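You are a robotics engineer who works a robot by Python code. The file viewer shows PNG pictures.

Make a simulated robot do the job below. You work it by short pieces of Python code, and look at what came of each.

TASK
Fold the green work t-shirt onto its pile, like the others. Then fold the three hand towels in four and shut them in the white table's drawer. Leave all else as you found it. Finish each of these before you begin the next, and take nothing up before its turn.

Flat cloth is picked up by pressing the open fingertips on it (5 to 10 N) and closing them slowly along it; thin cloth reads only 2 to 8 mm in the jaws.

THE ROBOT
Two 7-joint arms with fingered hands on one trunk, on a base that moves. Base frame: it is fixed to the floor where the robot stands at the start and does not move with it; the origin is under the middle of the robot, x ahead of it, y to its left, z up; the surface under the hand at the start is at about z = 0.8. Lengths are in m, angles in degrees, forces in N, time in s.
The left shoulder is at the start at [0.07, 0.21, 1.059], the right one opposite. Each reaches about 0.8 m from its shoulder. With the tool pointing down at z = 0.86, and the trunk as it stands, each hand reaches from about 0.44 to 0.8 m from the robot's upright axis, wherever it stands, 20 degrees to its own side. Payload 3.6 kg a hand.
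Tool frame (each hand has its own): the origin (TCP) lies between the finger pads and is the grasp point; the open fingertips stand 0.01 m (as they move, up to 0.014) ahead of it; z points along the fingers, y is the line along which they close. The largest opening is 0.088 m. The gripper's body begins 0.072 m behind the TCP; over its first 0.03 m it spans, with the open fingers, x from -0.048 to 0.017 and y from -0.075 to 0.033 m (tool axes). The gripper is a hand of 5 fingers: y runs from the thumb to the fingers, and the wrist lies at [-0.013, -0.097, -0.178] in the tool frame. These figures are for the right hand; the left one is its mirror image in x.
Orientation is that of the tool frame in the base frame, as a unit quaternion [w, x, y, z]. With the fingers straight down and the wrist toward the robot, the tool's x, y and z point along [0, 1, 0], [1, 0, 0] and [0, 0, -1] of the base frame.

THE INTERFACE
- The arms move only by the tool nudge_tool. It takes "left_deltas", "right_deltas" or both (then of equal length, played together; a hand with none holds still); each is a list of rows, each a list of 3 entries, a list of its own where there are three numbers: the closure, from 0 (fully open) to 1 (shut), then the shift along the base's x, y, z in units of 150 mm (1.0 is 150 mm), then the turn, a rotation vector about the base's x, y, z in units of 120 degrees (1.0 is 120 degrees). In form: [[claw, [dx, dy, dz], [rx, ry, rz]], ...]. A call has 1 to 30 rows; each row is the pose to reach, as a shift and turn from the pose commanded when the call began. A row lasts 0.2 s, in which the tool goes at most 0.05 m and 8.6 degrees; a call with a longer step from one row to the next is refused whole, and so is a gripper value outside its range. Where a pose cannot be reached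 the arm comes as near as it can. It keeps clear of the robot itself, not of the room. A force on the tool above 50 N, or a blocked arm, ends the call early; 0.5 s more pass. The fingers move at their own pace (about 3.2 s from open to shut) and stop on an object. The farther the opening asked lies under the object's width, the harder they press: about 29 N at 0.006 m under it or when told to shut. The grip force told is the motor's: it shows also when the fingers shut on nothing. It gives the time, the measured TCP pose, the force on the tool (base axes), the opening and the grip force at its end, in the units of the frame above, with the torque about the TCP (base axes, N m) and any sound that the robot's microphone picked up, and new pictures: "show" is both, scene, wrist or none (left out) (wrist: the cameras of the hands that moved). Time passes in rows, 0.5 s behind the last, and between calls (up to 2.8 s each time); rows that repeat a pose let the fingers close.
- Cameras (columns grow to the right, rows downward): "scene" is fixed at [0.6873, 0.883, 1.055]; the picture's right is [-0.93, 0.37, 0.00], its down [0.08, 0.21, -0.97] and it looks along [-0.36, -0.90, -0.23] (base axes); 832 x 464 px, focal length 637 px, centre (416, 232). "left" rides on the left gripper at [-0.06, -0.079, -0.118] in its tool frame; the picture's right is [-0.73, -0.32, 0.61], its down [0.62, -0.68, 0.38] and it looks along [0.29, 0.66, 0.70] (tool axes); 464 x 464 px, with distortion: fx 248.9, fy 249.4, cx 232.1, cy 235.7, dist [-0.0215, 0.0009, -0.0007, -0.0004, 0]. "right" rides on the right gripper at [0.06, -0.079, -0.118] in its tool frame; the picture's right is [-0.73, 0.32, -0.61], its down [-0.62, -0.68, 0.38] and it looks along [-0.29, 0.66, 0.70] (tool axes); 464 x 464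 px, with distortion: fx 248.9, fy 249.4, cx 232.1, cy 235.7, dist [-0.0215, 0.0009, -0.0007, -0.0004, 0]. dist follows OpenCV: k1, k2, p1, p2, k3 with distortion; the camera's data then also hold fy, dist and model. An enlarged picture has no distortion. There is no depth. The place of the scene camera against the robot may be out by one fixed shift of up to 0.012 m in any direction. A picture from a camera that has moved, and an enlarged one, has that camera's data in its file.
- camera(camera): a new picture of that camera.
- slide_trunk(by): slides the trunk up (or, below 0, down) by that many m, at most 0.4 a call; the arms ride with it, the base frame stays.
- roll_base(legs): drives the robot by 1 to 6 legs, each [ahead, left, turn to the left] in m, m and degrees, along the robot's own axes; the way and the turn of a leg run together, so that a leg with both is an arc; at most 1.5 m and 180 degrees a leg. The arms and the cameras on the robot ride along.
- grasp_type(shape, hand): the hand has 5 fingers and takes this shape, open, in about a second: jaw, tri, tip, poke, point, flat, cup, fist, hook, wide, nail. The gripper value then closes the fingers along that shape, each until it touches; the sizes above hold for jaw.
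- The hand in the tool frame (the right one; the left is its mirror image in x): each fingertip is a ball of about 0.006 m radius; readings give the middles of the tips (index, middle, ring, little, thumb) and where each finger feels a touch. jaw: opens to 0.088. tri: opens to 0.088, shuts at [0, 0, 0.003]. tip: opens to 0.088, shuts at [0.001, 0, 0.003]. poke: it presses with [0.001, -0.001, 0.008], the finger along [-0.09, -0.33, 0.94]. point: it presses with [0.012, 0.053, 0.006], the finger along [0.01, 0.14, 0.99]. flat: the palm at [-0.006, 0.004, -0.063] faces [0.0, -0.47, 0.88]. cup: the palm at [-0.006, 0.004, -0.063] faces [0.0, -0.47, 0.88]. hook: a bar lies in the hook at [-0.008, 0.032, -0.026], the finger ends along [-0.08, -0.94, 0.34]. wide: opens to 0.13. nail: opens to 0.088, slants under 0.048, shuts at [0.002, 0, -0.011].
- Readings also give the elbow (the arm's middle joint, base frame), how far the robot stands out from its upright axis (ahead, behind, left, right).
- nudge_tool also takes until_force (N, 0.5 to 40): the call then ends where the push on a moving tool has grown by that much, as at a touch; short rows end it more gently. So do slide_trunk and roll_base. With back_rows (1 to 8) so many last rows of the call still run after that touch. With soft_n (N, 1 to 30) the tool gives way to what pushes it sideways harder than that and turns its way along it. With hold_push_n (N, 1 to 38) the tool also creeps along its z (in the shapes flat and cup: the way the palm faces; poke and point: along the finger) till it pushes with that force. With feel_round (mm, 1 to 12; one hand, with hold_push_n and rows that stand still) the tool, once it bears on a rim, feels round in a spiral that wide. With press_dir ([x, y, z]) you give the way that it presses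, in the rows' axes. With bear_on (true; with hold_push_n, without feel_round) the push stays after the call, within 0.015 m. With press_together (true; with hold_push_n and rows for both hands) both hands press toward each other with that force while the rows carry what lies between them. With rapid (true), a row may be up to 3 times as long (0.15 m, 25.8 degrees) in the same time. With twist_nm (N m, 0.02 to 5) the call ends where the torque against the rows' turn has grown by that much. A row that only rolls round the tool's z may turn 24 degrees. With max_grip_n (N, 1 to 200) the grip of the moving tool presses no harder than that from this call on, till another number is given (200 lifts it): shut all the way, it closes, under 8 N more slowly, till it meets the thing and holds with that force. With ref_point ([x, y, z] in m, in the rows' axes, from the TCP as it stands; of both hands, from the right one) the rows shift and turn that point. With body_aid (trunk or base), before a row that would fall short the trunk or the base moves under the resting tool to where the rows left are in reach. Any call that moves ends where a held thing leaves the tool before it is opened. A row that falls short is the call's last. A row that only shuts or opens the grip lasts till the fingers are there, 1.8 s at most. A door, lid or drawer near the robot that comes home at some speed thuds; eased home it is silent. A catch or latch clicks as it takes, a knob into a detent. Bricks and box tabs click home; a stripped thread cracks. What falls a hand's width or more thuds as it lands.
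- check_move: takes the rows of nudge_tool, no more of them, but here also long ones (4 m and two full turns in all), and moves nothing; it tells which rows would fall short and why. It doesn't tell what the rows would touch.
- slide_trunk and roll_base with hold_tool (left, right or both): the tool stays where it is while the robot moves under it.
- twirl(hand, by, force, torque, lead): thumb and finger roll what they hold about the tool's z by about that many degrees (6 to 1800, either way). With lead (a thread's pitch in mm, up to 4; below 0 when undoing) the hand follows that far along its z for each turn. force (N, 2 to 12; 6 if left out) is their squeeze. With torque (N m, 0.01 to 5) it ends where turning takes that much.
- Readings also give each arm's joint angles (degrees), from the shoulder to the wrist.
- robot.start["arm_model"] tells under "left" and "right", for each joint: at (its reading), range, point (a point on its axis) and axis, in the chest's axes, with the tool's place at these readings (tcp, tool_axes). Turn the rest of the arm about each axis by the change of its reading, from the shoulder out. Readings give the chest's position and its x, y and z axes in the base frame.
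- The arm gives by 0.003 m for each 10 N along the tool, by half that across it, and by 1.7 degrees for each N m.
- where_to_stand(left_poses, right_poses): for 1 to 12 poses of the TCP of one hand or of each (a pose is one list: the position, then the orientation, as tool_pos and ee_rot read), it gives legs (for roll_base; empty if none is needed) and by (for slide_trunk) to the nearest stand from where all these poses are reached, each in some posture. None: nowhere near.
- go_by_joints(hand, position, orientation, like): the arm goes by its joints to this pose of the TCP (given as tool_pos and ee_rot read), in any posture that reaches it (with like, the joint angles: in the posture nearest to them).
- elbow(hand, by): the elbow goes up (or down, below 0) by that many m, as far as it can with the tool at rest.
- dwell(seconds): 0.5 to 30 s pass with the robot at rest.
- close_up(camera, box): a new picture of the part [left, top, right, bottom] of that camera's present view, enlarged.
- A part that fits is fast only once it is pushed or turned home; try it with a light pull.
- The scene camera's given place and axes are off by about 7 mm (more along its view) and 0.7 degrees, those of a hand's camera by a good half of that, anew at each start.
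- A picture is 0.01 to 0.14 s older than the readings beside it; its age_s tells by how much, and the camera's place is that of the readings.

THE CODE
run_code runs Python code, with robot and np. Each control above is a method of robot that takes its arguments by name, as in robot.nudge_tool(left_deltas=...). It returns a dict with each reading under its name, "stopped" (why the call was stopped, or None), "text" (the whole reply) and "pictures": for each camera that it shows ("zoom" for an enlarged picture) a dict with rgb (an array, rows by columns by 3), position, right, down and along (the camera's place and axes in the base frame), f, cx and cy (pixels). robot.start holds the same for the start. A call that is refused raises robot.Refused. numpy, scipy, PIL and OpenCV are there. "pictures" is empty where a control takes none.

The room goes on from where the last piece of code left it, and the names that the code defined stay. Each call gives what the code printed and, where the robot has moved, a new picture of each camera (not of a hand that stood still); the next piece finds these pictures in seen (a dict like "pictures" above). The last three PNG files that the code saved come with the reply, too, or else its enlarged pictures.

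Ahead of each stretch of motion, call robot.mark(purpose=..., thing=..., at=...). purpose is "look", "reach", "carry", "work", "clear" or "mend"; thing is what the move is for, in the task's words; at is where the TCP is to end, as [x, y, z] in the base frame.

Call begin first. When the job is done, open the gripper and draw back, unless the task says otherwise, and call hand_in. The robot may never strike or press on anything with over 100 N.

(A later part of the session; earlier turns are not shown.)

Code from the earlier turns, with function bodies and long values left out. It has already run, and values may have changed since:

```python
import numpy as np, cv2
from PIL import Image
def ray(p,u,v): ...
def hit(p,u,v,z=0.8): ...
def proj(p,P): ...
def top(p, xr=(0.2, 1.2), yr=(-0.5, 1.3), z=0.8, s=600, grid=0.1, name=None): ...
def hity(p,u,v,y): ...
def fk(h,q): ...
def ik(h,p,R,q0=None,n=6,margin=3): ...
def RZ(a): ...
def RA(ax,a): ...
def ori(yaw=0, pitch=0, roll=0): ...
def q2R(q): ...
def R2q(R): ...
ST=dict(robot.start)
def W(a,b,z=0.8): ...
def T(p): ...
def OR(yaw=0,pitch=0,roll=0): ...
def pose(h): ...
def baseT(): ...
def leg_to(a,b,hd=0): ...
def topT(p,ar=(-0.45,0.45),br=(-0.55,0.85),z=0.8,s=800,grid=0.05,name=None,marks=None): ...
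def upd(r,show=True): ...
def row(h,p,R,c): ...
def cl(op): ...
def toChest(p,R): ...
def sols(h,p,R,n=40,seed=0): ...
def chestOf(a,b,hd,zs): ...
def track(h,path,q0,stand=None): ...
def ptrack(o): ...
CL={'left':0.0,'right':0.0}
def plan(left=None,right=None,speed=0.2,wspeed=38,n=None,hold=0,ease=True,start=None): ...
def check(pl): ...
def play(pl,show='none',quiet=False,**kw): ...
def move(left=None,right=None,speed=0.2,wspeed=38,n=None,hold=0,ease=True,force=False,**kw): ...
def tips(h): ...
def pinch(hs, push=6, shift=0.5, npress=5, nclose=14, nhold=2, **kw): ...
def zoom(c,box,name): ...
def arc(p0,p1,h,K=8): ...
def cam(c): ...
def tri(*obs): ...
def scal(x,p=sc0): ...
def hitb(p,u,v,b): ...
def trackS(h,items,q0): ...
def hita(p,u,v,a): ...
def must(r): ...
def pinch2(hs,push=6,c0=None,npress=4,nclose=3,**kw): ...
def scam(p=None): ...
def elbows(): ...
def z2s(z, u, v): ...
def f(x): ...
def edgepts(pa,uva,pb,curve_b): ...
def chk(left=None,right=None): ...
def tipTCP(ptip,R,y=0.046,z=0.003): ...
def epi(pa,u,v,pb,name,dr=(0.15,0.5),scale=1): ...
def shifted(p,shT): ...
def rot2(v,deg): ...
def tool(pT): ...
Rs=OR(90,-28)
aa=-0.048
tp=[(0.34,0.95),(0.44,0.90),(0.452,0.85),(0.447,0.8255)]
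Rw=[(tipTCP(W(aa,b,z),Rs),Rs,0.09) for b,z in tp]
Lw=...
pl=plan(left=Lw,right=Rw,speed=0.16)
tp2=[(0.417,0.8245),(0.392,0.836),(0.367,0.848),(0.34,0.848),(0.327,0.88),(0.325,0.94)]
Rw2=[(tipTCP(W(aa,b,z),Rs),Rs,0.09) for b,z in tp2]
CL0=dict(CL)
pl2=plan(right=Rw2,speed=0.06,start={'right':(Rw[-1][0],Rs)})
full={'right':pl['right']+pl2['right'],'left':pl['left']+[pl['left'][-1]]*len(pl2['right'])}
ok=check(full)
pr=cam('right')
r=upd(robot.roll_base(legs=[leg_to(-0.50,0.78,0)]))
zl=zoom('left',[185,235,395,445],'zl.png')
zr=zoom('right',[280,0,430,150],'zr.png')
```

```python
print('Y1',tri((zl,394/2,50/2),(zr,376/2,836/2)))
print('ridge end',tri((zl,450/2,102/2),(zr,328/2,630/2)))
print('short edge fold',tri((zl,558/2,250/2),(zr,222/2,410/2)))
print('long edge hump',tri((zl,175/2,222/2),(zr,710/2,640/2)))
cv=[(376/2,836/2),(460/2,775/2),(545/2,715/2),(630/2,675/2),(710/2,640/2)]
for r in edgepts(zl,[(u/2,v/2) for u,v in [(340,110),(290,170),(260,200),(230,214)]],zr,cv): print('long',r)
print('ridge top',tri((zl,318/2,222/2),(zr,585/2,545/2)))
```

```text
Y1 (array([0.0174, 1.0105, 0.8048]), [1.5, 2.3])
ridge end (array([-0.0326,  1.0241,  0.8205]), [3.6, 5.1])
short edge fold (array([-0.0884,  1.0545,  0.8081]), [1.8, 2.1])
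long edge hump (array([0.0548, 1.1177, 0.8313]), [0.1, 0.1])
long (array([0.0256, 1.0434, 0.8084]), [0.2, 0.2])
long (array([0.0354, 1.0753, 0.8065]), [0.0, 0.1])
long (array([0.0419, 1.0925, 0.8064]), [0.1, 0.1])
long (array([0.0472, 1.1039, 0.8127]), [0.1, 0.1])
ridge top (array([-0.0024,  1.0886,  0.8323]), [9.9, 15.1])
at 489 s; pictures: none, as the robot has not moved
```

```python
Py=np.array([-0.0055,1.052,0.818]); Ry=OR(27,0,0)
Lw=[(W(-0.06,1.06,0.96),OR(5,2,0),0.33),(W(-0.01,1.052,0.88),OR(25,0,0),0.27),(W(*Py),Ry,0.27)]
pl=plan(left=Lw,speed=0.14,wspeed=35); ok=check(pl); print(ok)
ptrack(track('left',[(x[0],x[1]) for x in pl['left'][1::3]+pl['left'][-1:]],ST['left_joint angles']))
if ok:
    robot.mark(purpose='reach',thing='yellow hand towel, first corner',at=W(*Py).tolist())
    r=play(pl); must(r)
    za=zoom('left',[130,150,350,370],'za.png'); zr=zoom('right',[280,0,430,150],'zr.png')
```

```text
True
     [ 34  89 -79 129  15 -26  60] margin 15 err 0.0 0.0
     [ 32  71 -74 119  11 -47  75] margin 25 err 0.0 0.0
     [ 34  54 -75 101  10 -57  86] margin 24 err 0.0 0.0
     [ 31  40 -73  79   6 -55  93] margin 26 err 0.0 0.0
     [ 29  35 -70  71   3 -51  93] margin 30 err 0.0 0.0
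t 492.4 stopped: None | base [-0.502  0.789  0.3  ] chest z 1.3926
   left [-0.0052  1.0508  0.8181] F [0.4, 0.3, 0.5] op 0.0627 g 0.0 q [33, 37, -78, 72, 5, -52, 98]
   right [-0.069   0.6924  0.9647] F [0.1, -0.6, 1.0] op 0.0801 g 0.0 q [58, 31, -88, 94, 64, -70, -24]
   # left joints allow a turn about the tool's z of: [110.0, -80.0]
   # stops so far: 1
at 492 s; pictures: scene, left, za.png, zr.png
```

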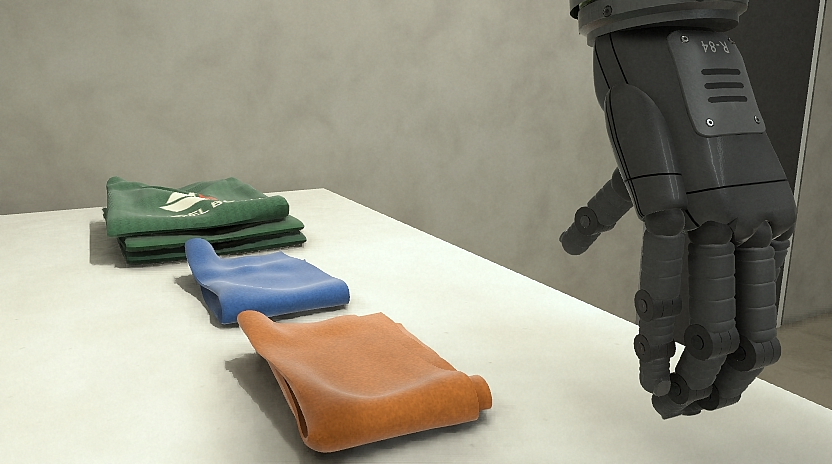

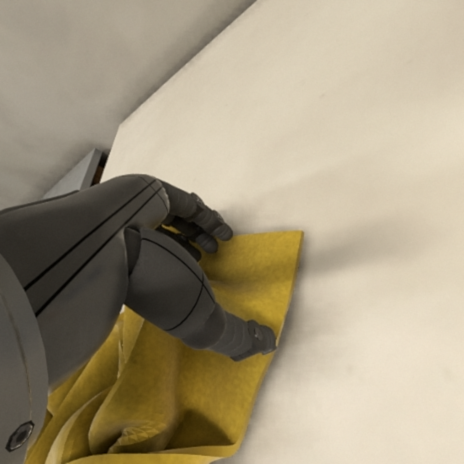

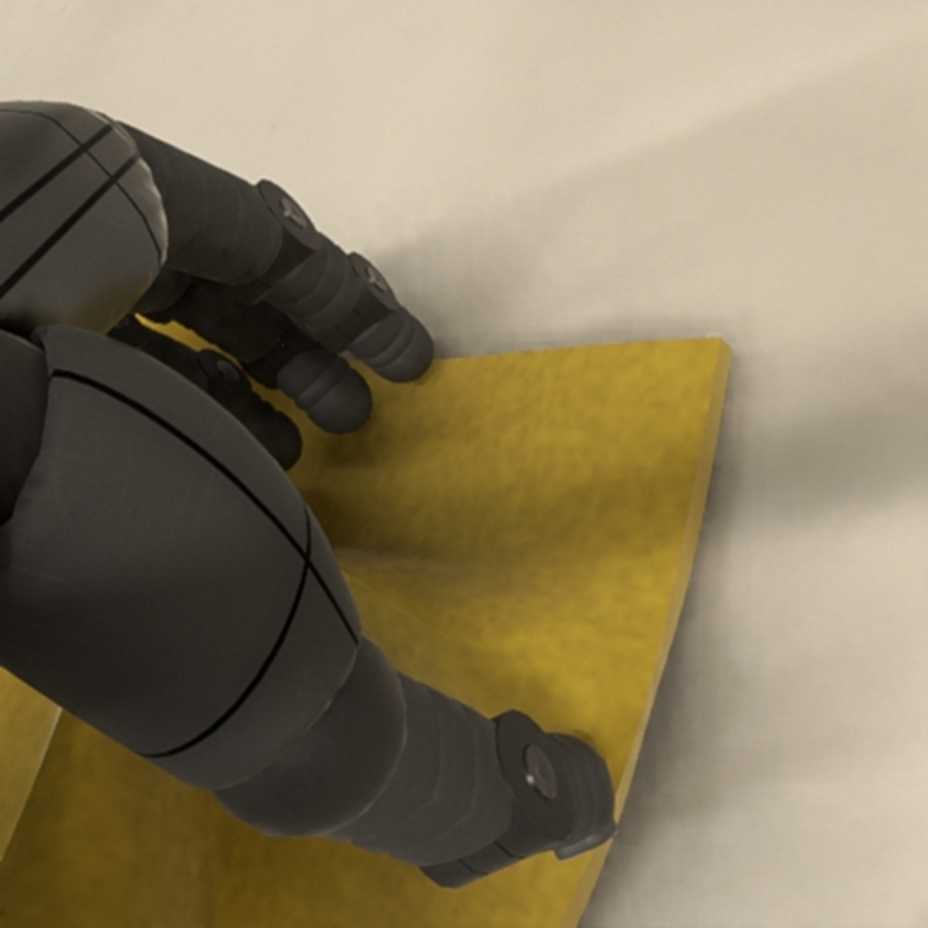

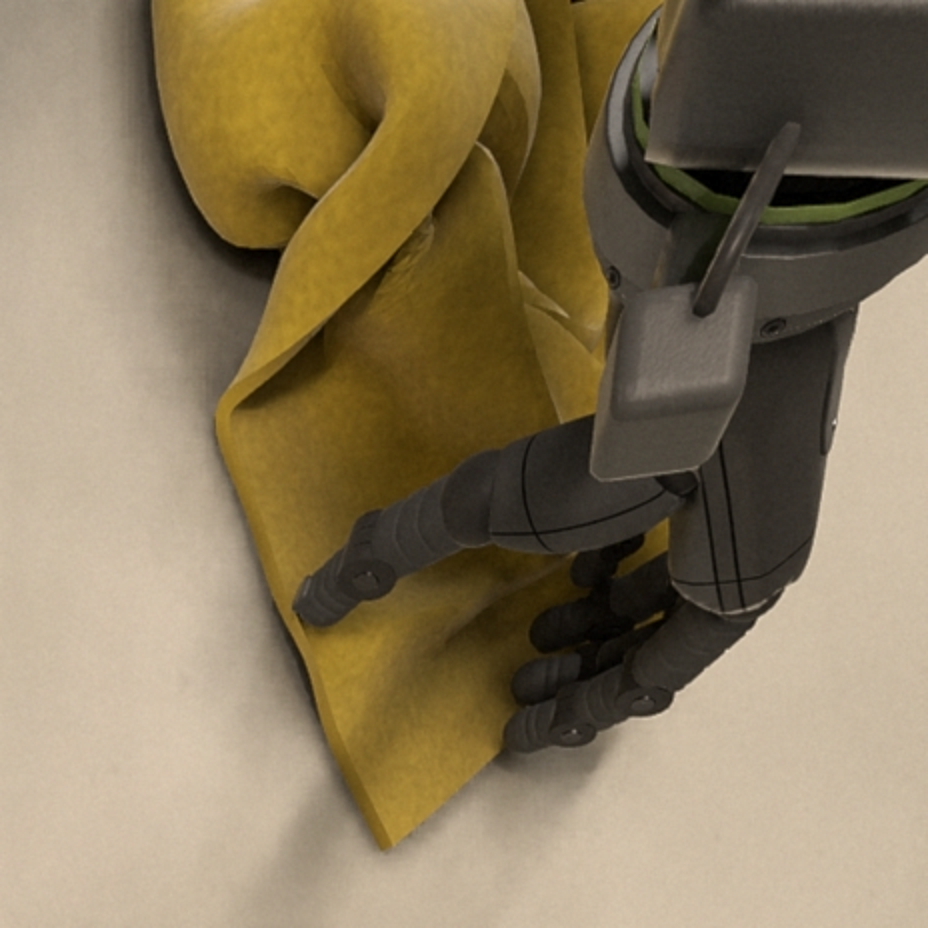

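```python
r=pinch(['left'],push=9,shift=0,npress=5,nclose=13,nhold=3); must(r)
Lw=[(W(-0.008,1.045,0.92),OR(25,3,0),None),(W(-0.01,0.99,1.08),OR(20,12,0),None),(W(-0.01,0.88,1.26),OR(14,20,0),None),(W(-0.005,0.76,1.375),OR(10,25,0),None)]
Rw=[(W(-0.08,0.64,1.02),OR(70,-15,10),0.3),(W(-0.10,0.55,1.05),OR(35,-3,32),0.45),(W(-0.12,0.50,1.05),OR(0,0,58),0.5),(W(-0.13,0.49,1.04),OR(-25,0,76),0.5)]
pl=plan(left=Lw,right=Rw,speed=0.17,wspeed=36); ok=check(pl); print(ok,len(pl['left']))
for h in ('left','right'): print(h); ptrack(track(h,[(x[0],x[1]) for x in pl[h][1::4]+pl[h][-1:]],ST[h+'_joint angles']))
```

```text
t 499.6 stopped: None | base [-0.502  0.788  0.3  ] chest z 1.3926
   left [-0.0044  1.0505  0.8116] F [0.0, -0.3, 9.0] op 0.0083 g 29.3 q [33, 36, -78, 70, 4, -50, 98]
   right [-0.0697  0.6917  0.965 ] F [-0.3, -0.9, 1.5] op 0.0801 g 0.1 q [58, 31, -88, 94, 64, -70, -25]
   # left joints allow a turn about the tool's z of: [100.0, -70.0]
   # stops so far: 1
True 25
left
     [ 31  39 -74  77   4 -54  95] margin 27 err 0.0 0.0
     [ 46  50 -87 100  10 -66 100] margin 15 err 0.0 0.0
     [  77   51 -115  116   16  -75  113] margin 6 err 0.0 0.0
     [ 110   36 -138  128   31  -78  129] margin 3 err 0.0 0.1
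     [ 133   19 -138  131   51  -72  134] margin 9 err 0.0 0.0
     [ 146    7 -128  122   69  -68  126] margin 13 err 0.0 0.0
     [ 149    1 -124  113   76  -68  120] margin 13 err 0.0 0.0
right
     [  70   34 -103   97   75  -58  -18] margin 23 err 0.0 0.0
     [ 67  52 -94 104  88 -52 -14] margin 29 err 0.0 0.0
     [ 55  68 -81 107 104 -44 -15] margin 37 err 0.0 0.0
     [ 14  76 -43 106 122 -35 -21] margin 38 err 0.0 0.0
     [-27  51   9 106 112 -45 -10] margin 36 err 0.0 0.0
     [-30  25  23 107 106 -48  -6] margin 33 err 0.0 0.0
     [-30  13  28 107 104 -49  -6] margin 32 err 0.0 0.0
at 500 s; pictures: scene, left
```

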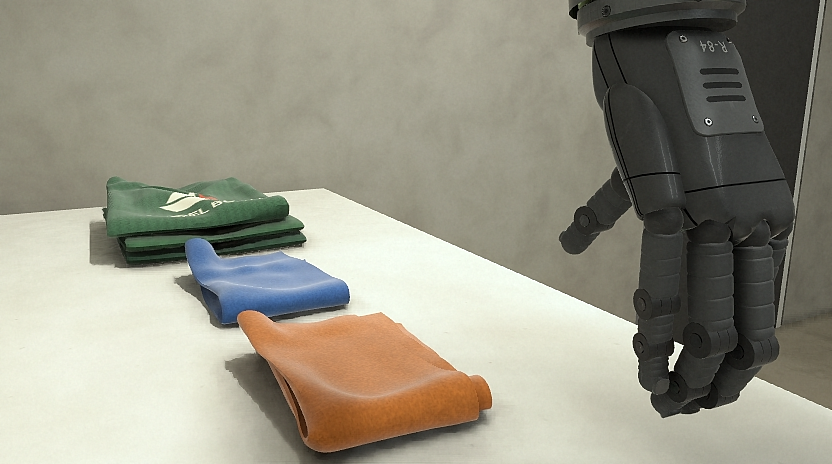

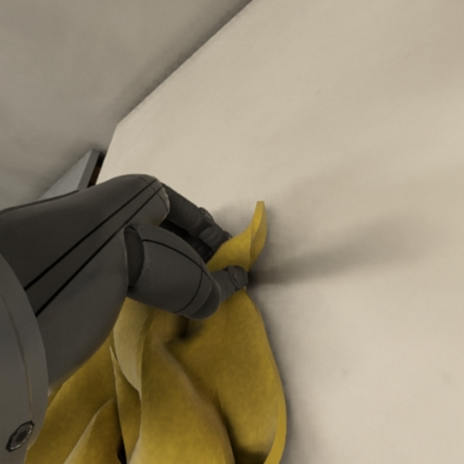

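```python
Lw=[(W(-0.008,1.04,0.90),OR(25,3,0),None),(W(-0.01,0.97,1.02),OR(20,12,0),None),(W(-0.01,0.87,1.13),OR(14,20,0),None),(W(-0.005,0.76,1.21),OR(10,25,0),None)]
pl=plan(left=Lw,right=Rw,speed=0.17,wspeed=36); ok=check(pl); print(ok,len(pl['left']))
assert ok
robot.mark(purpose='work',thing='yellow hand towel: hang it from one corner',at=W(-0.085,0.68,1.375).tolist())
r=play(pl); must(r)
r=upd(robot.roll_base(legs=[leg_to(-0.593,0.70,0)])); must(r)
r=move(left=[(W(-0.088,0.675,1.30),OR(10,25,0),None),(W(-0.08,0.685,1.38),OR(10,25,0),None)],speed=0.09,hold=2); must(r)
```

```text
True 24
t 506.3 stopped: None | base [-0.502  0.789  0.3  ] chest z 1.3925
   left [-0.0062  0.7609  1.2068] F [-0.7, 0.7, 0.0] op 0.0065 g 29.6 q [122, -4, -129, 116, 53, -81, 140]
   right [-0.1292  0.4915  1.0395] F [1.8, 2.6, 0.5] op 0.0445 g 0.0 q [-40, 40, 9, 107, 151, -24, -36]
   # left joints allow a turn about the tool's z of: [220.0, -30.0]
   # right joints allow a turn about the tool's z of: [50.0, -70.0]
   # stops so far: 1
t 508.8 stopped: None | base [-0.595  0.698 -0.1  ] chest z 1.3925
   left [-0.0985  0.6738  1.2059] F [-0.4, 0.2, -0.7] op 0.0065 g 28.9 q [122, -4, -130, 116, 53, -81, 140]
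   right [-0.2234  0.4051  1.04  ] F [0.8, 2.4, 0.3] op 0.0445 g 0.0 q [-40, 40, 10, 107, 151, -24, -36]
   # stops so far: 1
t 512.4 stopped: None | base [-0.595  0.698 -0.1  ] chest z 1.3929
   left [-0.0807  0.6845  1.3801] F [-0.6, 0.6, -0.8] op 0.0065 g 29.2 q [142, 7, -120, 112, 71, -74, 116]
   right [-0.2242  0.4043  1.04  ] F [1.2, 2.0, 0.3] op 0.0445 g 0.1 q [-40, 40, 9, 107, 151, -24, -36]
   # left joints allow a turn about the tool's z of: [70.0, -50.0]
   # stops so far: 1
at 513 s; pictures: scene, right, left
```

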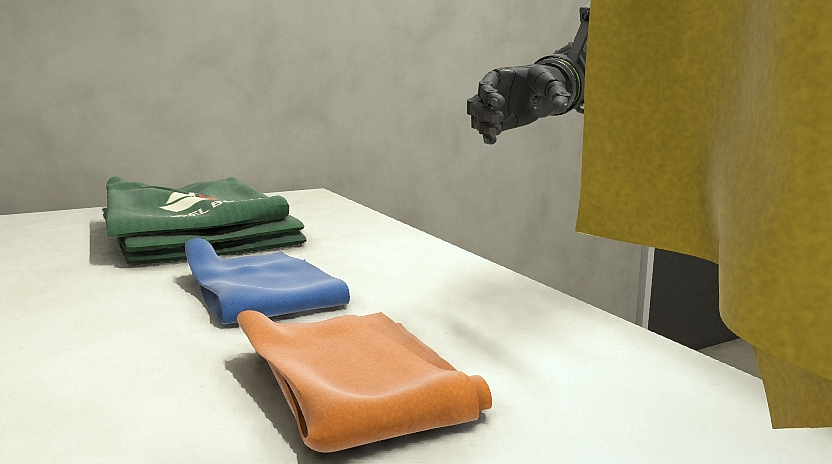

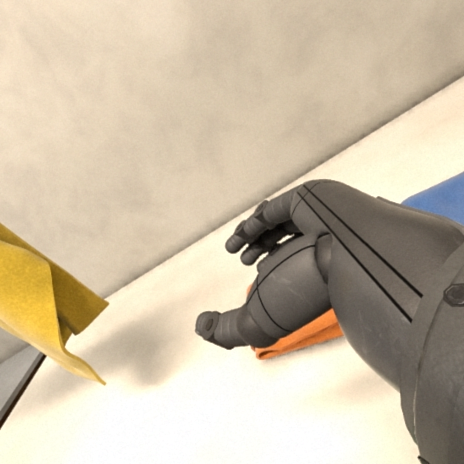

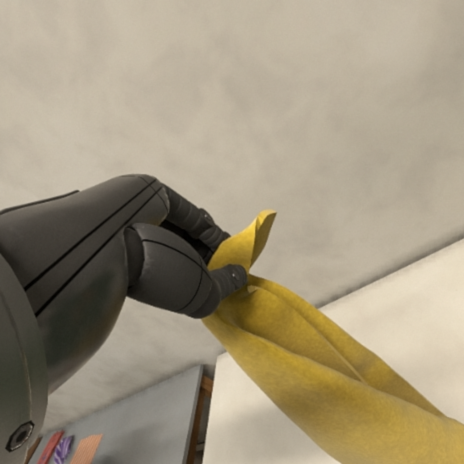

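```python
zr=zoom('right',[0,220,190,410],'zr.png'); zs=zoom('scene',[520,100,832,464],'zs.png'); zs_=scam(zs)
ps=scam(); pr=cam('right')
print(ST['clock'], T(pose('left')[0]).round(3), T(pose('right')[0]).round(3))
```

```text
512.4 [-0.081  0.684  1.38 ] [-0.224  0.404  1.04 ]
at 515 s; pictures: zr.png, zs.png
```

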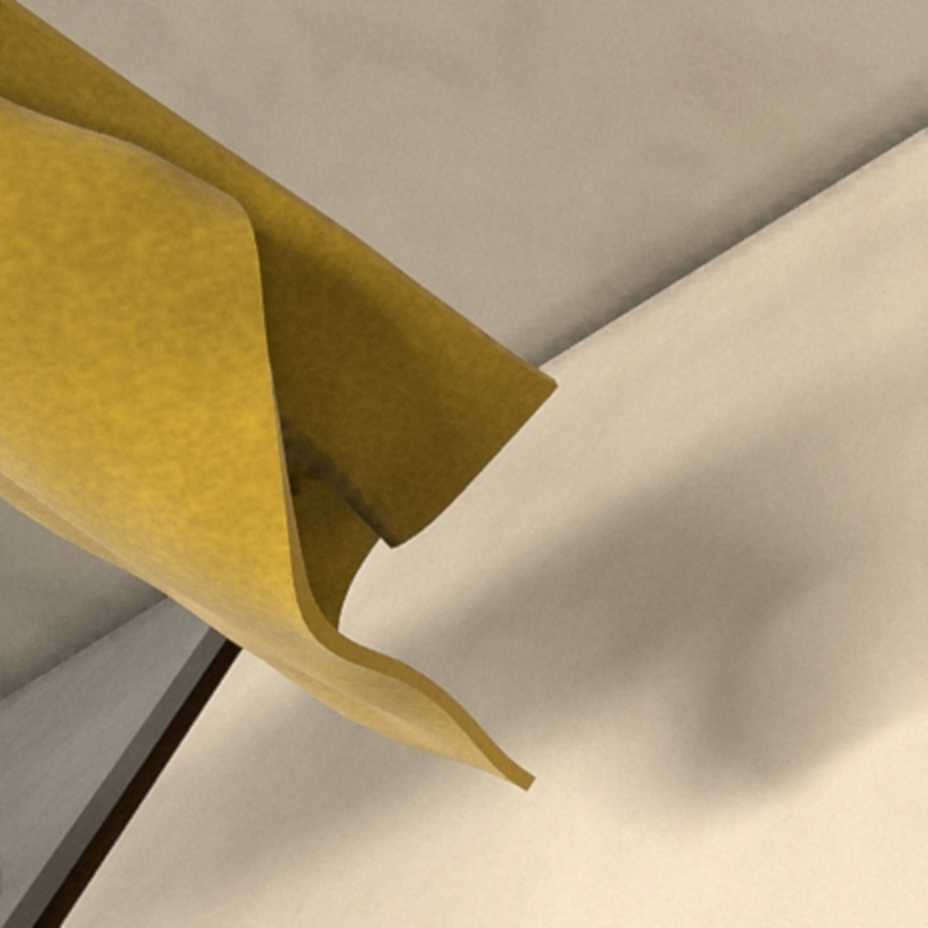

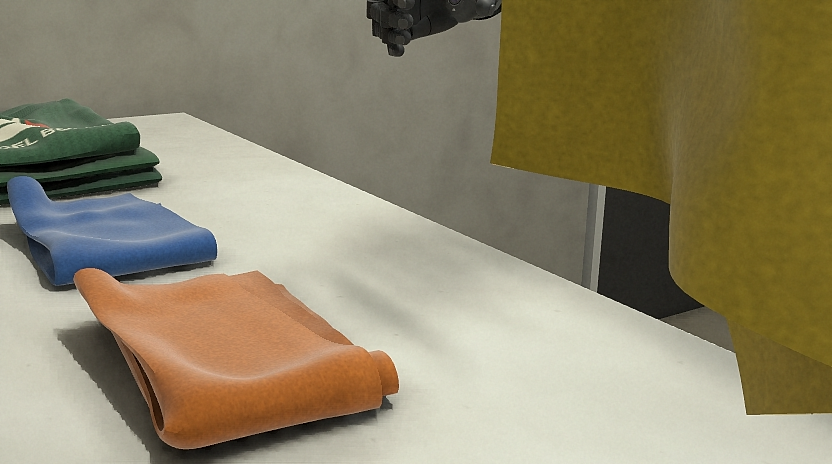

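```python
print('B',tri((zr,556/2,384/2),(zs_,492,163)))
print('D',tri((zr,531/2,785/2),(zs_,747,414)))
cv=[(492,163),(550,174),(610,186),(650,196),(668,204)]
for r in edgepts(zr,[(u/2,v/2) for u,v in [(530,415),(500,448),(465,488),(430,523),(398,546)]],zs_,cv): print('bottom',r)
cv=[(492,163),(498,80),(503,0)]
for r in edgepts(zr,[(u/2,v/2) for u,v in [(500,345),(440,300),(380,252)]],zs_,cv): print('long',r)
print(T(zr['position']))
```

```text
B (array([-0.0654,  0.6455,  0.992 ]), [3.1, 4.6])
D (array([-0.1272,  0.7217,  0.9042]), [2.8, 4.5])
bottom (array([-0.0713,  0.653 ,  0.9911]), [0.2, 0.2])
bottom (array([-0.0782,  0.664 ,  0.9901]), [0.1, 0.3])
bottom (array([-0.0865,  0.6761,  0.9887]), [0.3, 0.3])
bottom (array([-0.0926,  0.6893,  0.9877]), [0.2, 0.2])
bottom (array([-0.0936,  0.7046,  0.9869]), [0.1, 0.0])
long (array([-0.1528,  0.5488,  1.0502]), [0.1, 0.0])
long (array([-0.1136,  0.5927,  1.0523]), [2.1, 2.1])
long (array([-0.0558,  0.6569,  1.0555]), [4.9, 7.8])
[-0.33844294  0.3473799   1.1266    ]
at 515 s; pictures: none, as the robot has not moved
```

```python
Lh=np.array([-0.09,0.70]); dy=-50
Bp=np.r_[Lh+rot2(np.array([0.0153,-0.039]),dy),0.992]; print(Bp)
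hd=75; d=np.array([np.cos(np.radians(hd)),np.sin(np.radians(hd)),0]); Rg=OR(hd-90,0,86)
Gy=Bp+0.023*d+np.array([0,0,0.016])
Lw=[(W(-0.085,0.692,1.38),OR(10+dy*0.5,25,0),None),(W(*Lh,1.38),OR(10+dy,25,0),None)]
Rw=[(W(-0.17,0.51,1.02),OR(-20,0,82),0.42),(W(*(Gy-0.08*d)),Rg,0.38)]
pl=plan(left=Lw,right=Rw,speed=0.075,wspeed=17,hold=2); ok=check(pl); print(ok,len(pl['left']))
print(chk(right=[(W(*(Gy-0.08*d)),Rg),(W(*Gy),Rg)]))
if ok:
    robot.mark(purpose='reach',thing='yellow hand towel, second corner',at=W(*Gy).tolist())
    r=play(pl); must(r)
    zq=[];sq=[]
    for k in range(2):
        zq.append(robot.close_up(camera='right',box=[70,170,300,400])['pictures']['zoom'])
        sq.append(scam(robot.close_up(camera='scene',box=[520,100,832,400])['pictures']['zoom']))
    Image.fromarray(np.hstack([z['rgb'] for z in zq])).resize((1856,928),Image.BICUBIC).save('zz.png')
    Image.fromarray(np.vstack([z['rgb'] for z in sq])).save('ss.png')
```

```text
[-0.11004108  0.6632108   0.992     ]
True 20
['every row is in reach']
t 520.0 stopped: None | base [-0.595  0.698 -0.1  ] chest z 1.3917
   left [-0.0899  0.6994  1.3802] F [-0.4, 0.5, 0.2] op 0.0049 g 28.9 q [141, 34, -127, 121, 56, -25, 80]
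   right [-0.1244  0.6082  1.0078] F [2.4, 2.2, 0.5] op 0.0536 g 0.2 q [-8, 20, -17, 90, 130, -23, -28]
   # left joints allow a turn about the tool's z of: [20.0, -150.0]
   # right joints allow a turn about the tool's z of: [160.0, -60.0]
   # stops so far: 1
at 521 s; pictures: scene, right, left, zz.png, ss.png
```

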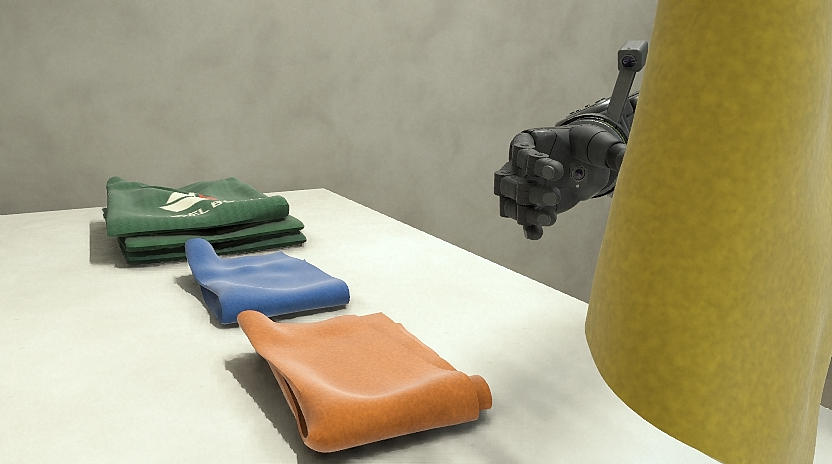

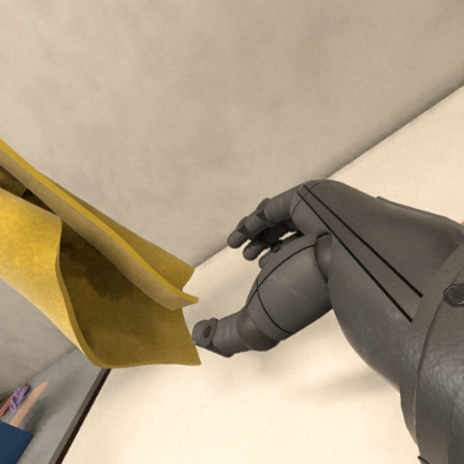

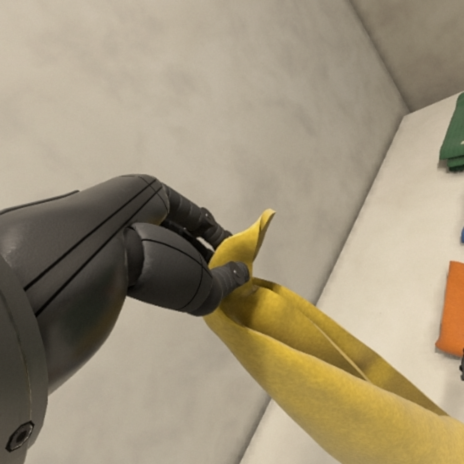

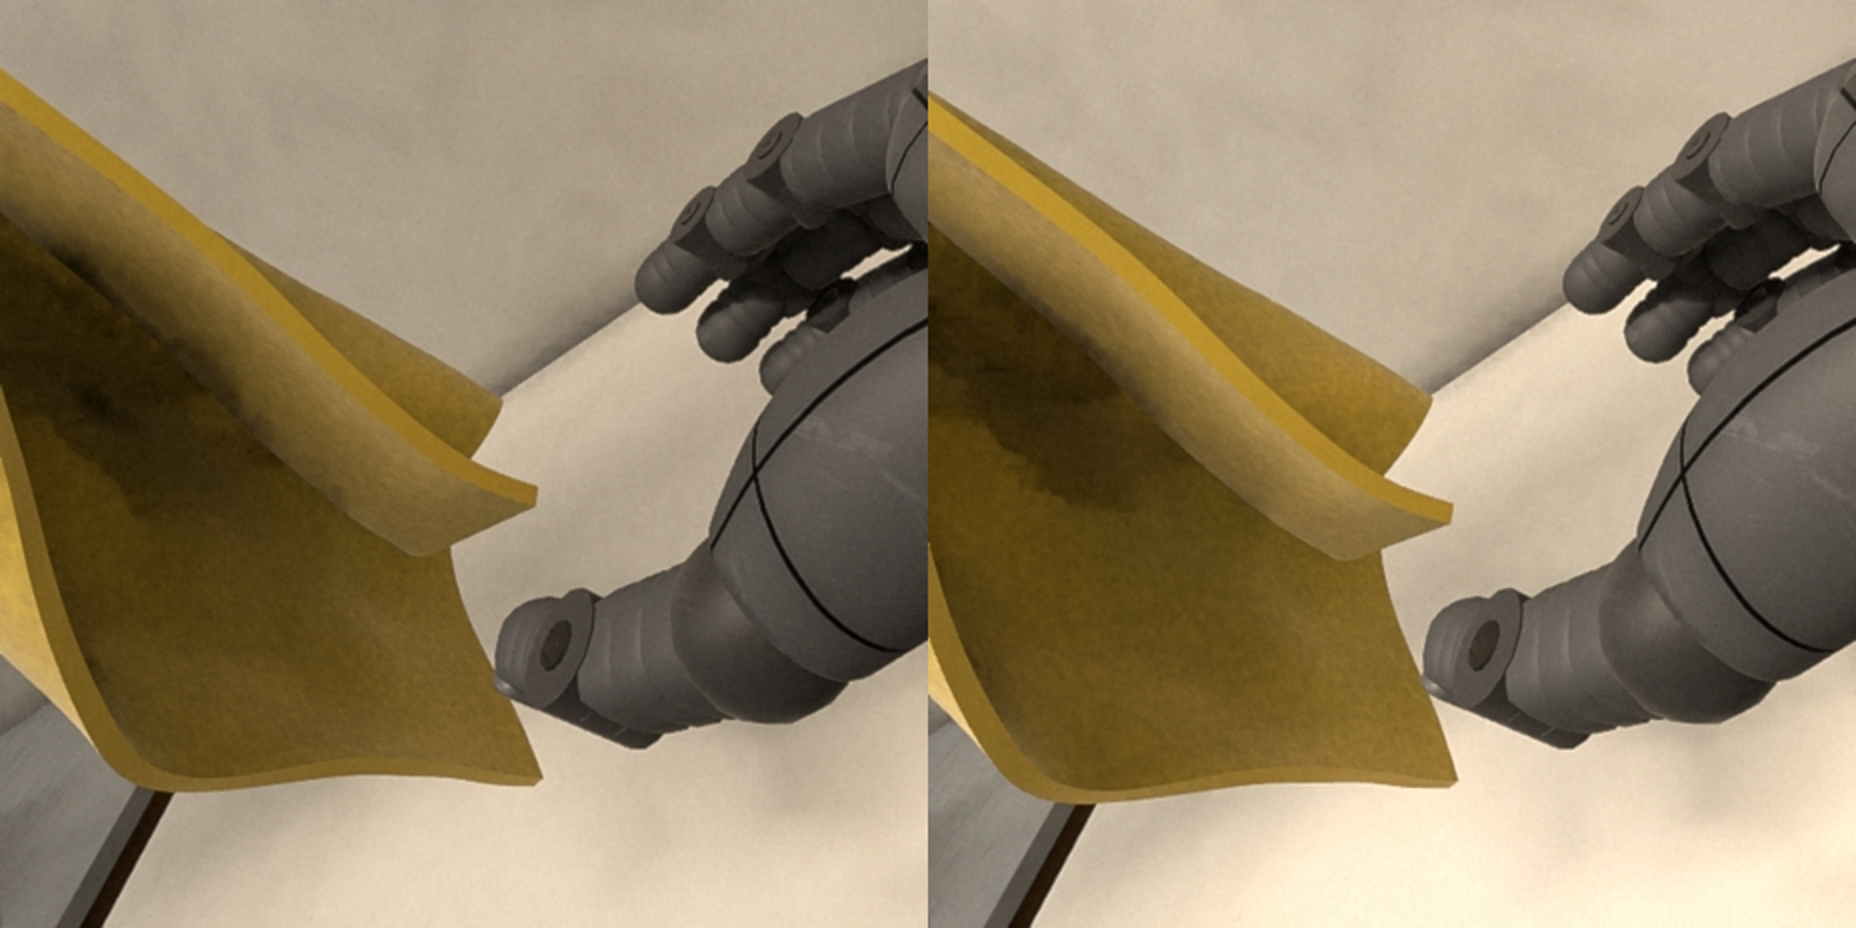

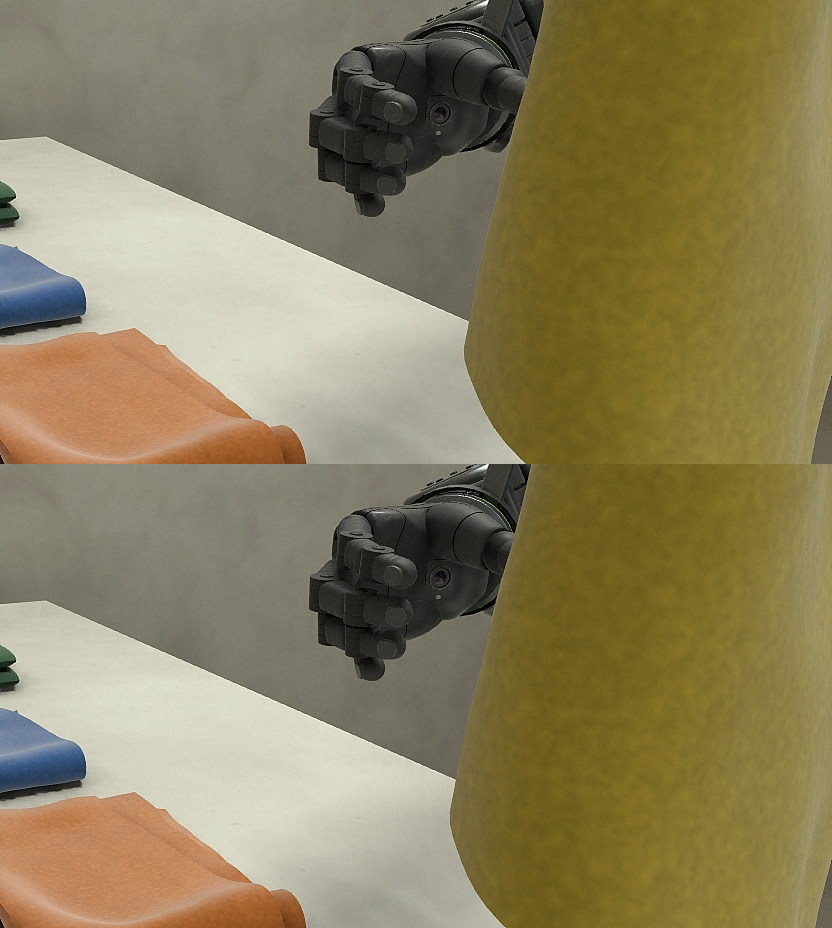

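```python
pR,RR=pose('right')
for z,uv in zip(zq,[(536,496),(1452-928,513)]):
    q=T(hit(z,uv[0]/2,uv[1]/2,0.992)); print(q.round(4),tool(q))
print('pred',proj(zq[0],W(*Bp))*2)
q=T(hit(zq[0],420/2,555/2,0.988)); print('bend',q.round(4),tool(q))
z=robot.close_up(camera='right',box=[70,170,300,400])['pictures']['zoom']; Image.fromarray(z['rgb']).resize((928,928),Image.BICUBIC).save('z.png'); zq.append(z)
```

```text
[-0.0962  0.6583  0.992 ] [-0.0116  0.0141  0.0567]
[-0.0995  0.6607  0.992 ] [-0.0115  0.0104  0.0582]
pred [502.7659226  558.80416344]
bend [-0.0866  0.7079  0.988 ] [-0.0118  0.0105  0.1073]
at 521 s; pictures: z.png
```

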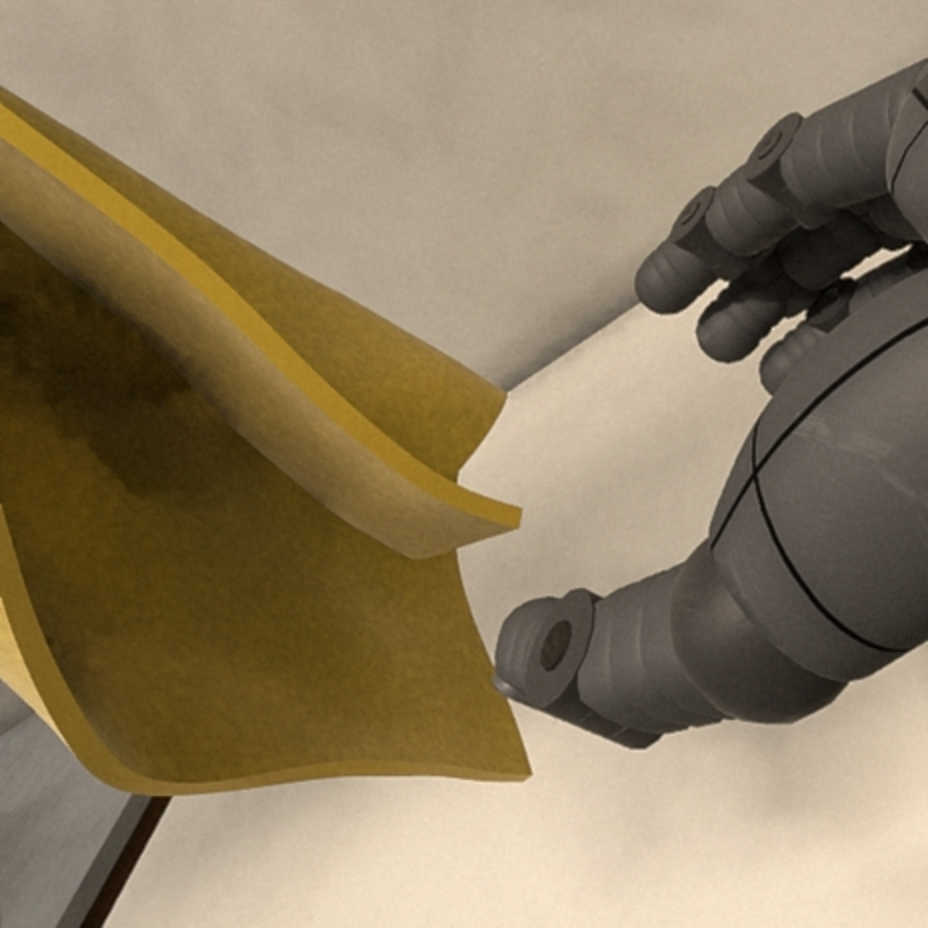

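```python
P1=pR+RR@np.array([0.003,0.009,0.04]); P2=pR+RR@np.array([0.005,0.009,0.081])
r=move(right=[(P1,Rg,0.4),(P2,Rg,0.42)],speed=0.06,hold=1); must(r)
za=zoom('right',[130,170,330,370],'za.png')
pR2,RR2=pose('right')
```

```text
t 523.4 stopped: None | base [-0.595  0.698 -0.1  ] chest z 1.3917
   left [-0.09    0.7     1.3801] F [0.0, 0.4, 0.4] op 0.0049 g 29.3 q [141, 34, -127, 121, 56, -25, 80]
   right [-0.095   0.6843  1.0072] F [2.4, 2.0, 0.7] op 0.0513 g 0.0 q [0, 11, -23, 84, 124, -18, -28]
   # right joints allow a turn about the tool's z of: [160.0, -60.0]
   # stops so far: 1
at 523 s; pictures: scene, right, za.png
```

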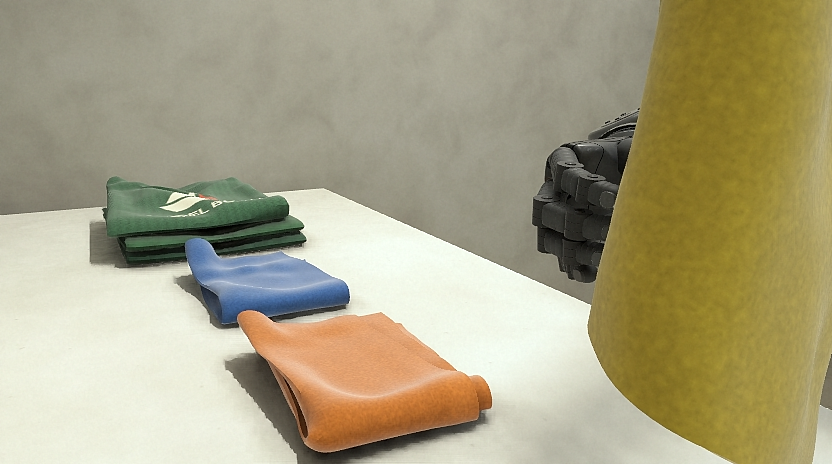

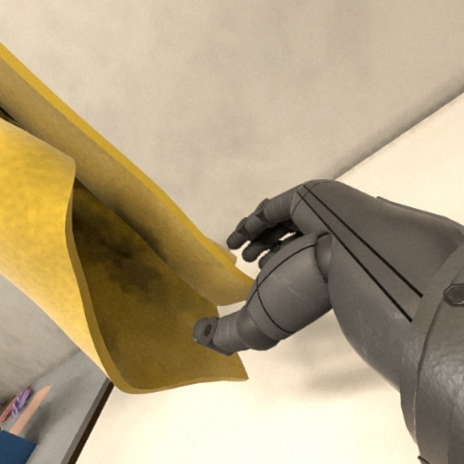

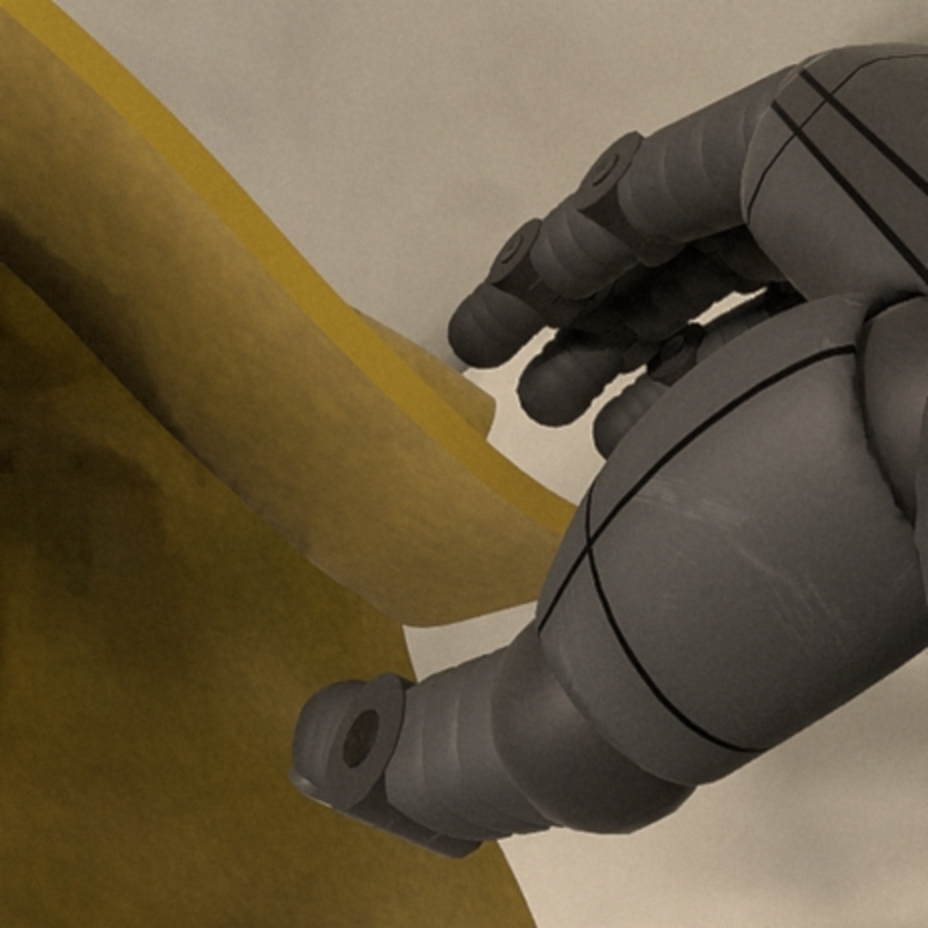

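```python
r=move(right=[(pR2,Rg,1.0)],n=9,hold=3,ease=False); must(r)
zb=zoom('right',[130,170,330,370],'zb.png')
br,bl=0.627,1.007
Lw=[(W(-0.10,0.79,1.37),OR(-58,18,0),None),(W(-0.13,0.91,1.28),OR(-80,8,0),None),(W(-0.17,bl-0.005,1.15),OR(-98,0,0),None)]
Rw=[(W(-0.11,0.665,1.06),OR(-10,0,66),None),(W(-0.14,0.64,1.115),OR(0,3,36),None),(W(-0.17,br,1.14),OR(6,8,6),None)]
pl=plan(left=Lw,right=Rw,speed=0.13,wspeed=28)
print([round(float(np.linalg.norm(a[0]-b[0])),3) for a,b in zip(pl['left'],pl['right'])])
for h in ('left','right'): print(h); o=track(h,[(x[0],x[1]) for x in pl[h][1::3]+pl[h][-1:]],ST[h+'_joint angles']); ptrack(o); globals()['q_'+h]=o[-1][0]
print(check(pl))
pts=[(-0.165,1.08,10),(-0.115,1.025,15),(-0.05,0.96,22),(-0.01,0.905,27)]
print('lay L'); ptrack(track('left',[(W(a,bl,z),OR(-98,0,0)) for a,z,p in pts],q_left))
print('lay R'); ptrack(track('right',[(W(a,br,z),OR(6,p,6)) for a,z,p in pts],q_right))
```

```text
t 528.2 stopped: None | base [-0.595  0.698 -0.1  ] chest z 1.3917
   left [-0.09    0.6999  1.3801] F [-0.3, 0.9, 0.2] op 0.0049 g 28.8 q [141, 34, -127, 121, 56, -25, 80]
   right [-0.0951  0.6846  1.0073] F [2.7, 2.1, 0.4] op 0.0034 g 28.9 q [0, 12, -23, 84, 124, -18, -28]
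   # right joints allow a turn about the tool's z of: [160.0, -60.0]
   # stops so far: 1
[0.369, 0.36, 0.349, 0.34, 0.334, 0.329, 0.323, 0.317, 0.314, 0.313, 0.316, 0.321, 0.327, 0.335, 0.344, 0.354, 0.364, 0.372, 0.375]
left
     [117  47 -99 120  73 -40  46] margin 24 err 0.0 0.0
     [103  57 -84 114 103 -48   1] margin 30 err 0.0 0.0
     [ 98  64 -82 110 118 -56 -25] margin 25 err 0.0 0.0
     [ 98  69 -90 106 127 -63 -47] margin 18 err 0.0 0.0
     [  99   72 -100  104  129  -67  -64] margin 14 err 0.0 0.0
     [  97   74 -106  101  128  -69  -79] margin 12 err 0.0 0.0
     [  95   74 -108  100  127  -69  -83] margin 12 err 0.0 0.0
right
     [  1  19 -29  91 103 -11  -3] margin 42 err 0.0 0.0
     [ -3  13 -16 108  46 -37  39] margin 36 err 0.0 0.0
     [  3  24 -23 119  34 -50  54] margin 25 err 0.0 0.0
     [ 23  43 -44 127  29 -57  73] margin 17 err 0.0 0.0
     [ 59  52 -82 133  24 -63  94] margin 11 err 0.0 0.0
     [  93   43 -116  137   26  -70  110] margin 7 err 0.0 0.0
     [ 102   37 -124  137   28  -71  115] margin 7 err 0.0 0.0
True
lay L
     [  79   71 -100   94  125  -64  -90] margin 17 err 0.0 0.0
     [ 70  58 -96  74 127 -65 -98] margin 16 err 0.0 0.0
     [  64   34  -94   30  133  -75 -117] margin 6 err 0.0 0.1
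     [  58   22  -82   11  123  -66 -125] margin 9 err 0.011 11.7
lay R
     [  84   39 -119  131   13  -73  111] margin 8 err 0.0 0.0
     [ 57  41 -97 116   0 -66  95] margin 15 err 0.0 0.0
     [ 42  33 -84  93 -16 -50  94] margin 31 err 0.0 0.0
     [ 34  23 -74  71 -35 -35 101] margin 46 err 0.0 0.0
at 529 s; pictures: scene, right, zb.png
```

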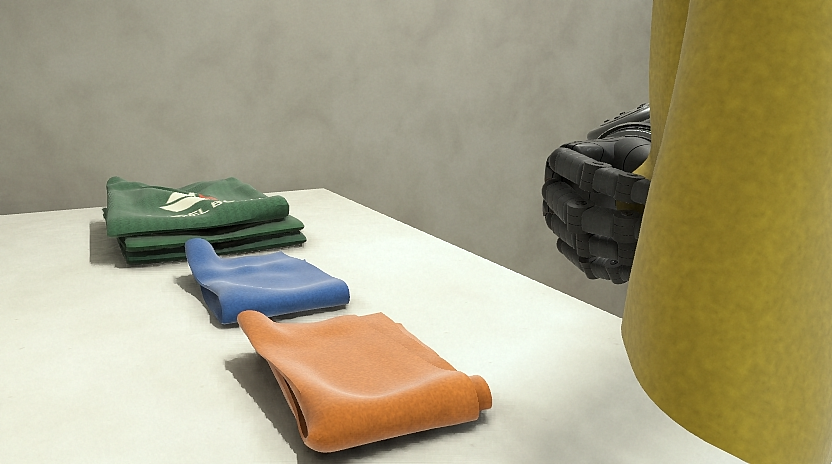

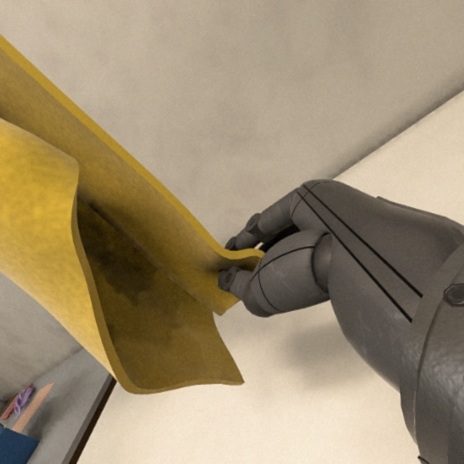

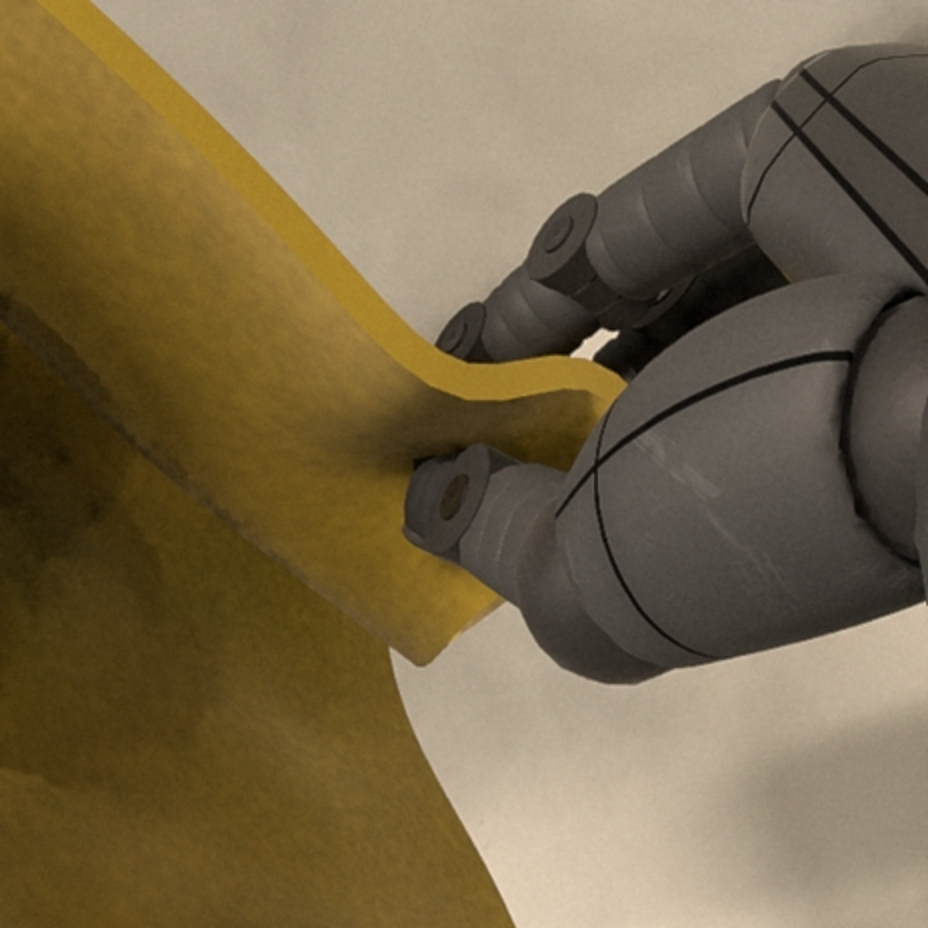

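```python
br,bl=0.582,0.962
Lw=[(W(-0.10,0.77,1.37),OR(-58,18,0),None),(W(-0.135,0.87,1.28),OR(-80,8,0),None),(W(-0.18,bl-0.005,1.15),OR(-98,0,0),None)]
Rw=[(W(-0.11,0.65,1.06),OR(-10,0,66),None),(W(-0.145,0.61,1.115),OR(0,3,36),None),(W(-0.18,br,1.14),OR(6,8,6),None)]
pl=plan(left=Lw,right=Rw,speed=0.13,wspeed=28)
print([round(float(np.linalg.norm(a[0]-b[0])),3) for a,b in zip(pl['left'],pl['right'])])
for h in ('left','right'): o=track(h,[(x[0],x[1]) for x in pl[h][1::3]+pl[h][-1:]],ST[h+'_joint angles']); globals()['q_'+h]=o[-1][0]
pts=[(-0.175,1.08,10,0),(-0.125,1.025,15,4),(-0.065,0.965,22,8),(-0.035,0.912,27,10)]
print('lay L'); ptrack(track('left',[(W(a,bl,z),OR(-98,0,ro)) for a,z,p,ro in pts],q_left))
print('lay R'); ptrack(track('right',[(W(a,br,z),OR(6,p,6)) for a,z,p,ro in pts],q_right))
ok=check(pl); print(ok)
if ok:
    robot.mark(purpose='work',thing='yellow hand towel: spread it',at=Rw[-1][0].tolist())
    r=play(pl); must(r)
```

```text
[0.369, 0.36, 0.348, 0.338, 0.332, 0.324, 0.316, 0.309, 0.305, 0.306, 0.311, 0.317, 0.326, 0.337, 0.349, 0.362, 0.371, 0.375]
lay L
     [ 75  69 -96 101 120 -60 -81] margin 21 err 0.0 0.0
     [ 64  60 -89  86 118 -58 -90] margin 23 err 0.0 0.0
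     [  57   46  -81   61  119  -60 -104] margin 21 err 0.0 0.0
     [  54   30  -75   32  119  -64 -120] margin 17 err 0.0 0.0
lay R
     [  72   53 -108  136   10  -70   99] margin 8 err 0.0 0.0
     [ 51  50 -91 120  -2 -61  91] margin 20 err 0.0 0.0
     [ 39  41 -81  99 -17 -47  93] margin 34 err 0.0 0.0
     [ 30  32 -71  81 -35 -35 100] margin 46 err 0.0 0.0
True
t 534.1 stopped: None | base [-0.595  0.698 -0.1  ] chest z 1.3926
   left [-0.1811  0.9573  1.1504] F [0.9, -2.2, 0.1] op 0.0026 g 28.9 q [104, 71, -118, 108, 127, -61, -77]
   right [-0.1802  0.5828  1.1398] F [-0.3, 2.6, -0.1] op 0.0017 g 29.2 q [52, 55, -73, 142, 22, -81, 79]
   # left joints allow a turn about the tool's z of: [60.0, -190.0]
   # right joints allow a turn about the tool's z of: [0.0, -250.0]
   # stops so far: 1
at 534 s; pictures: scene, right, left
```

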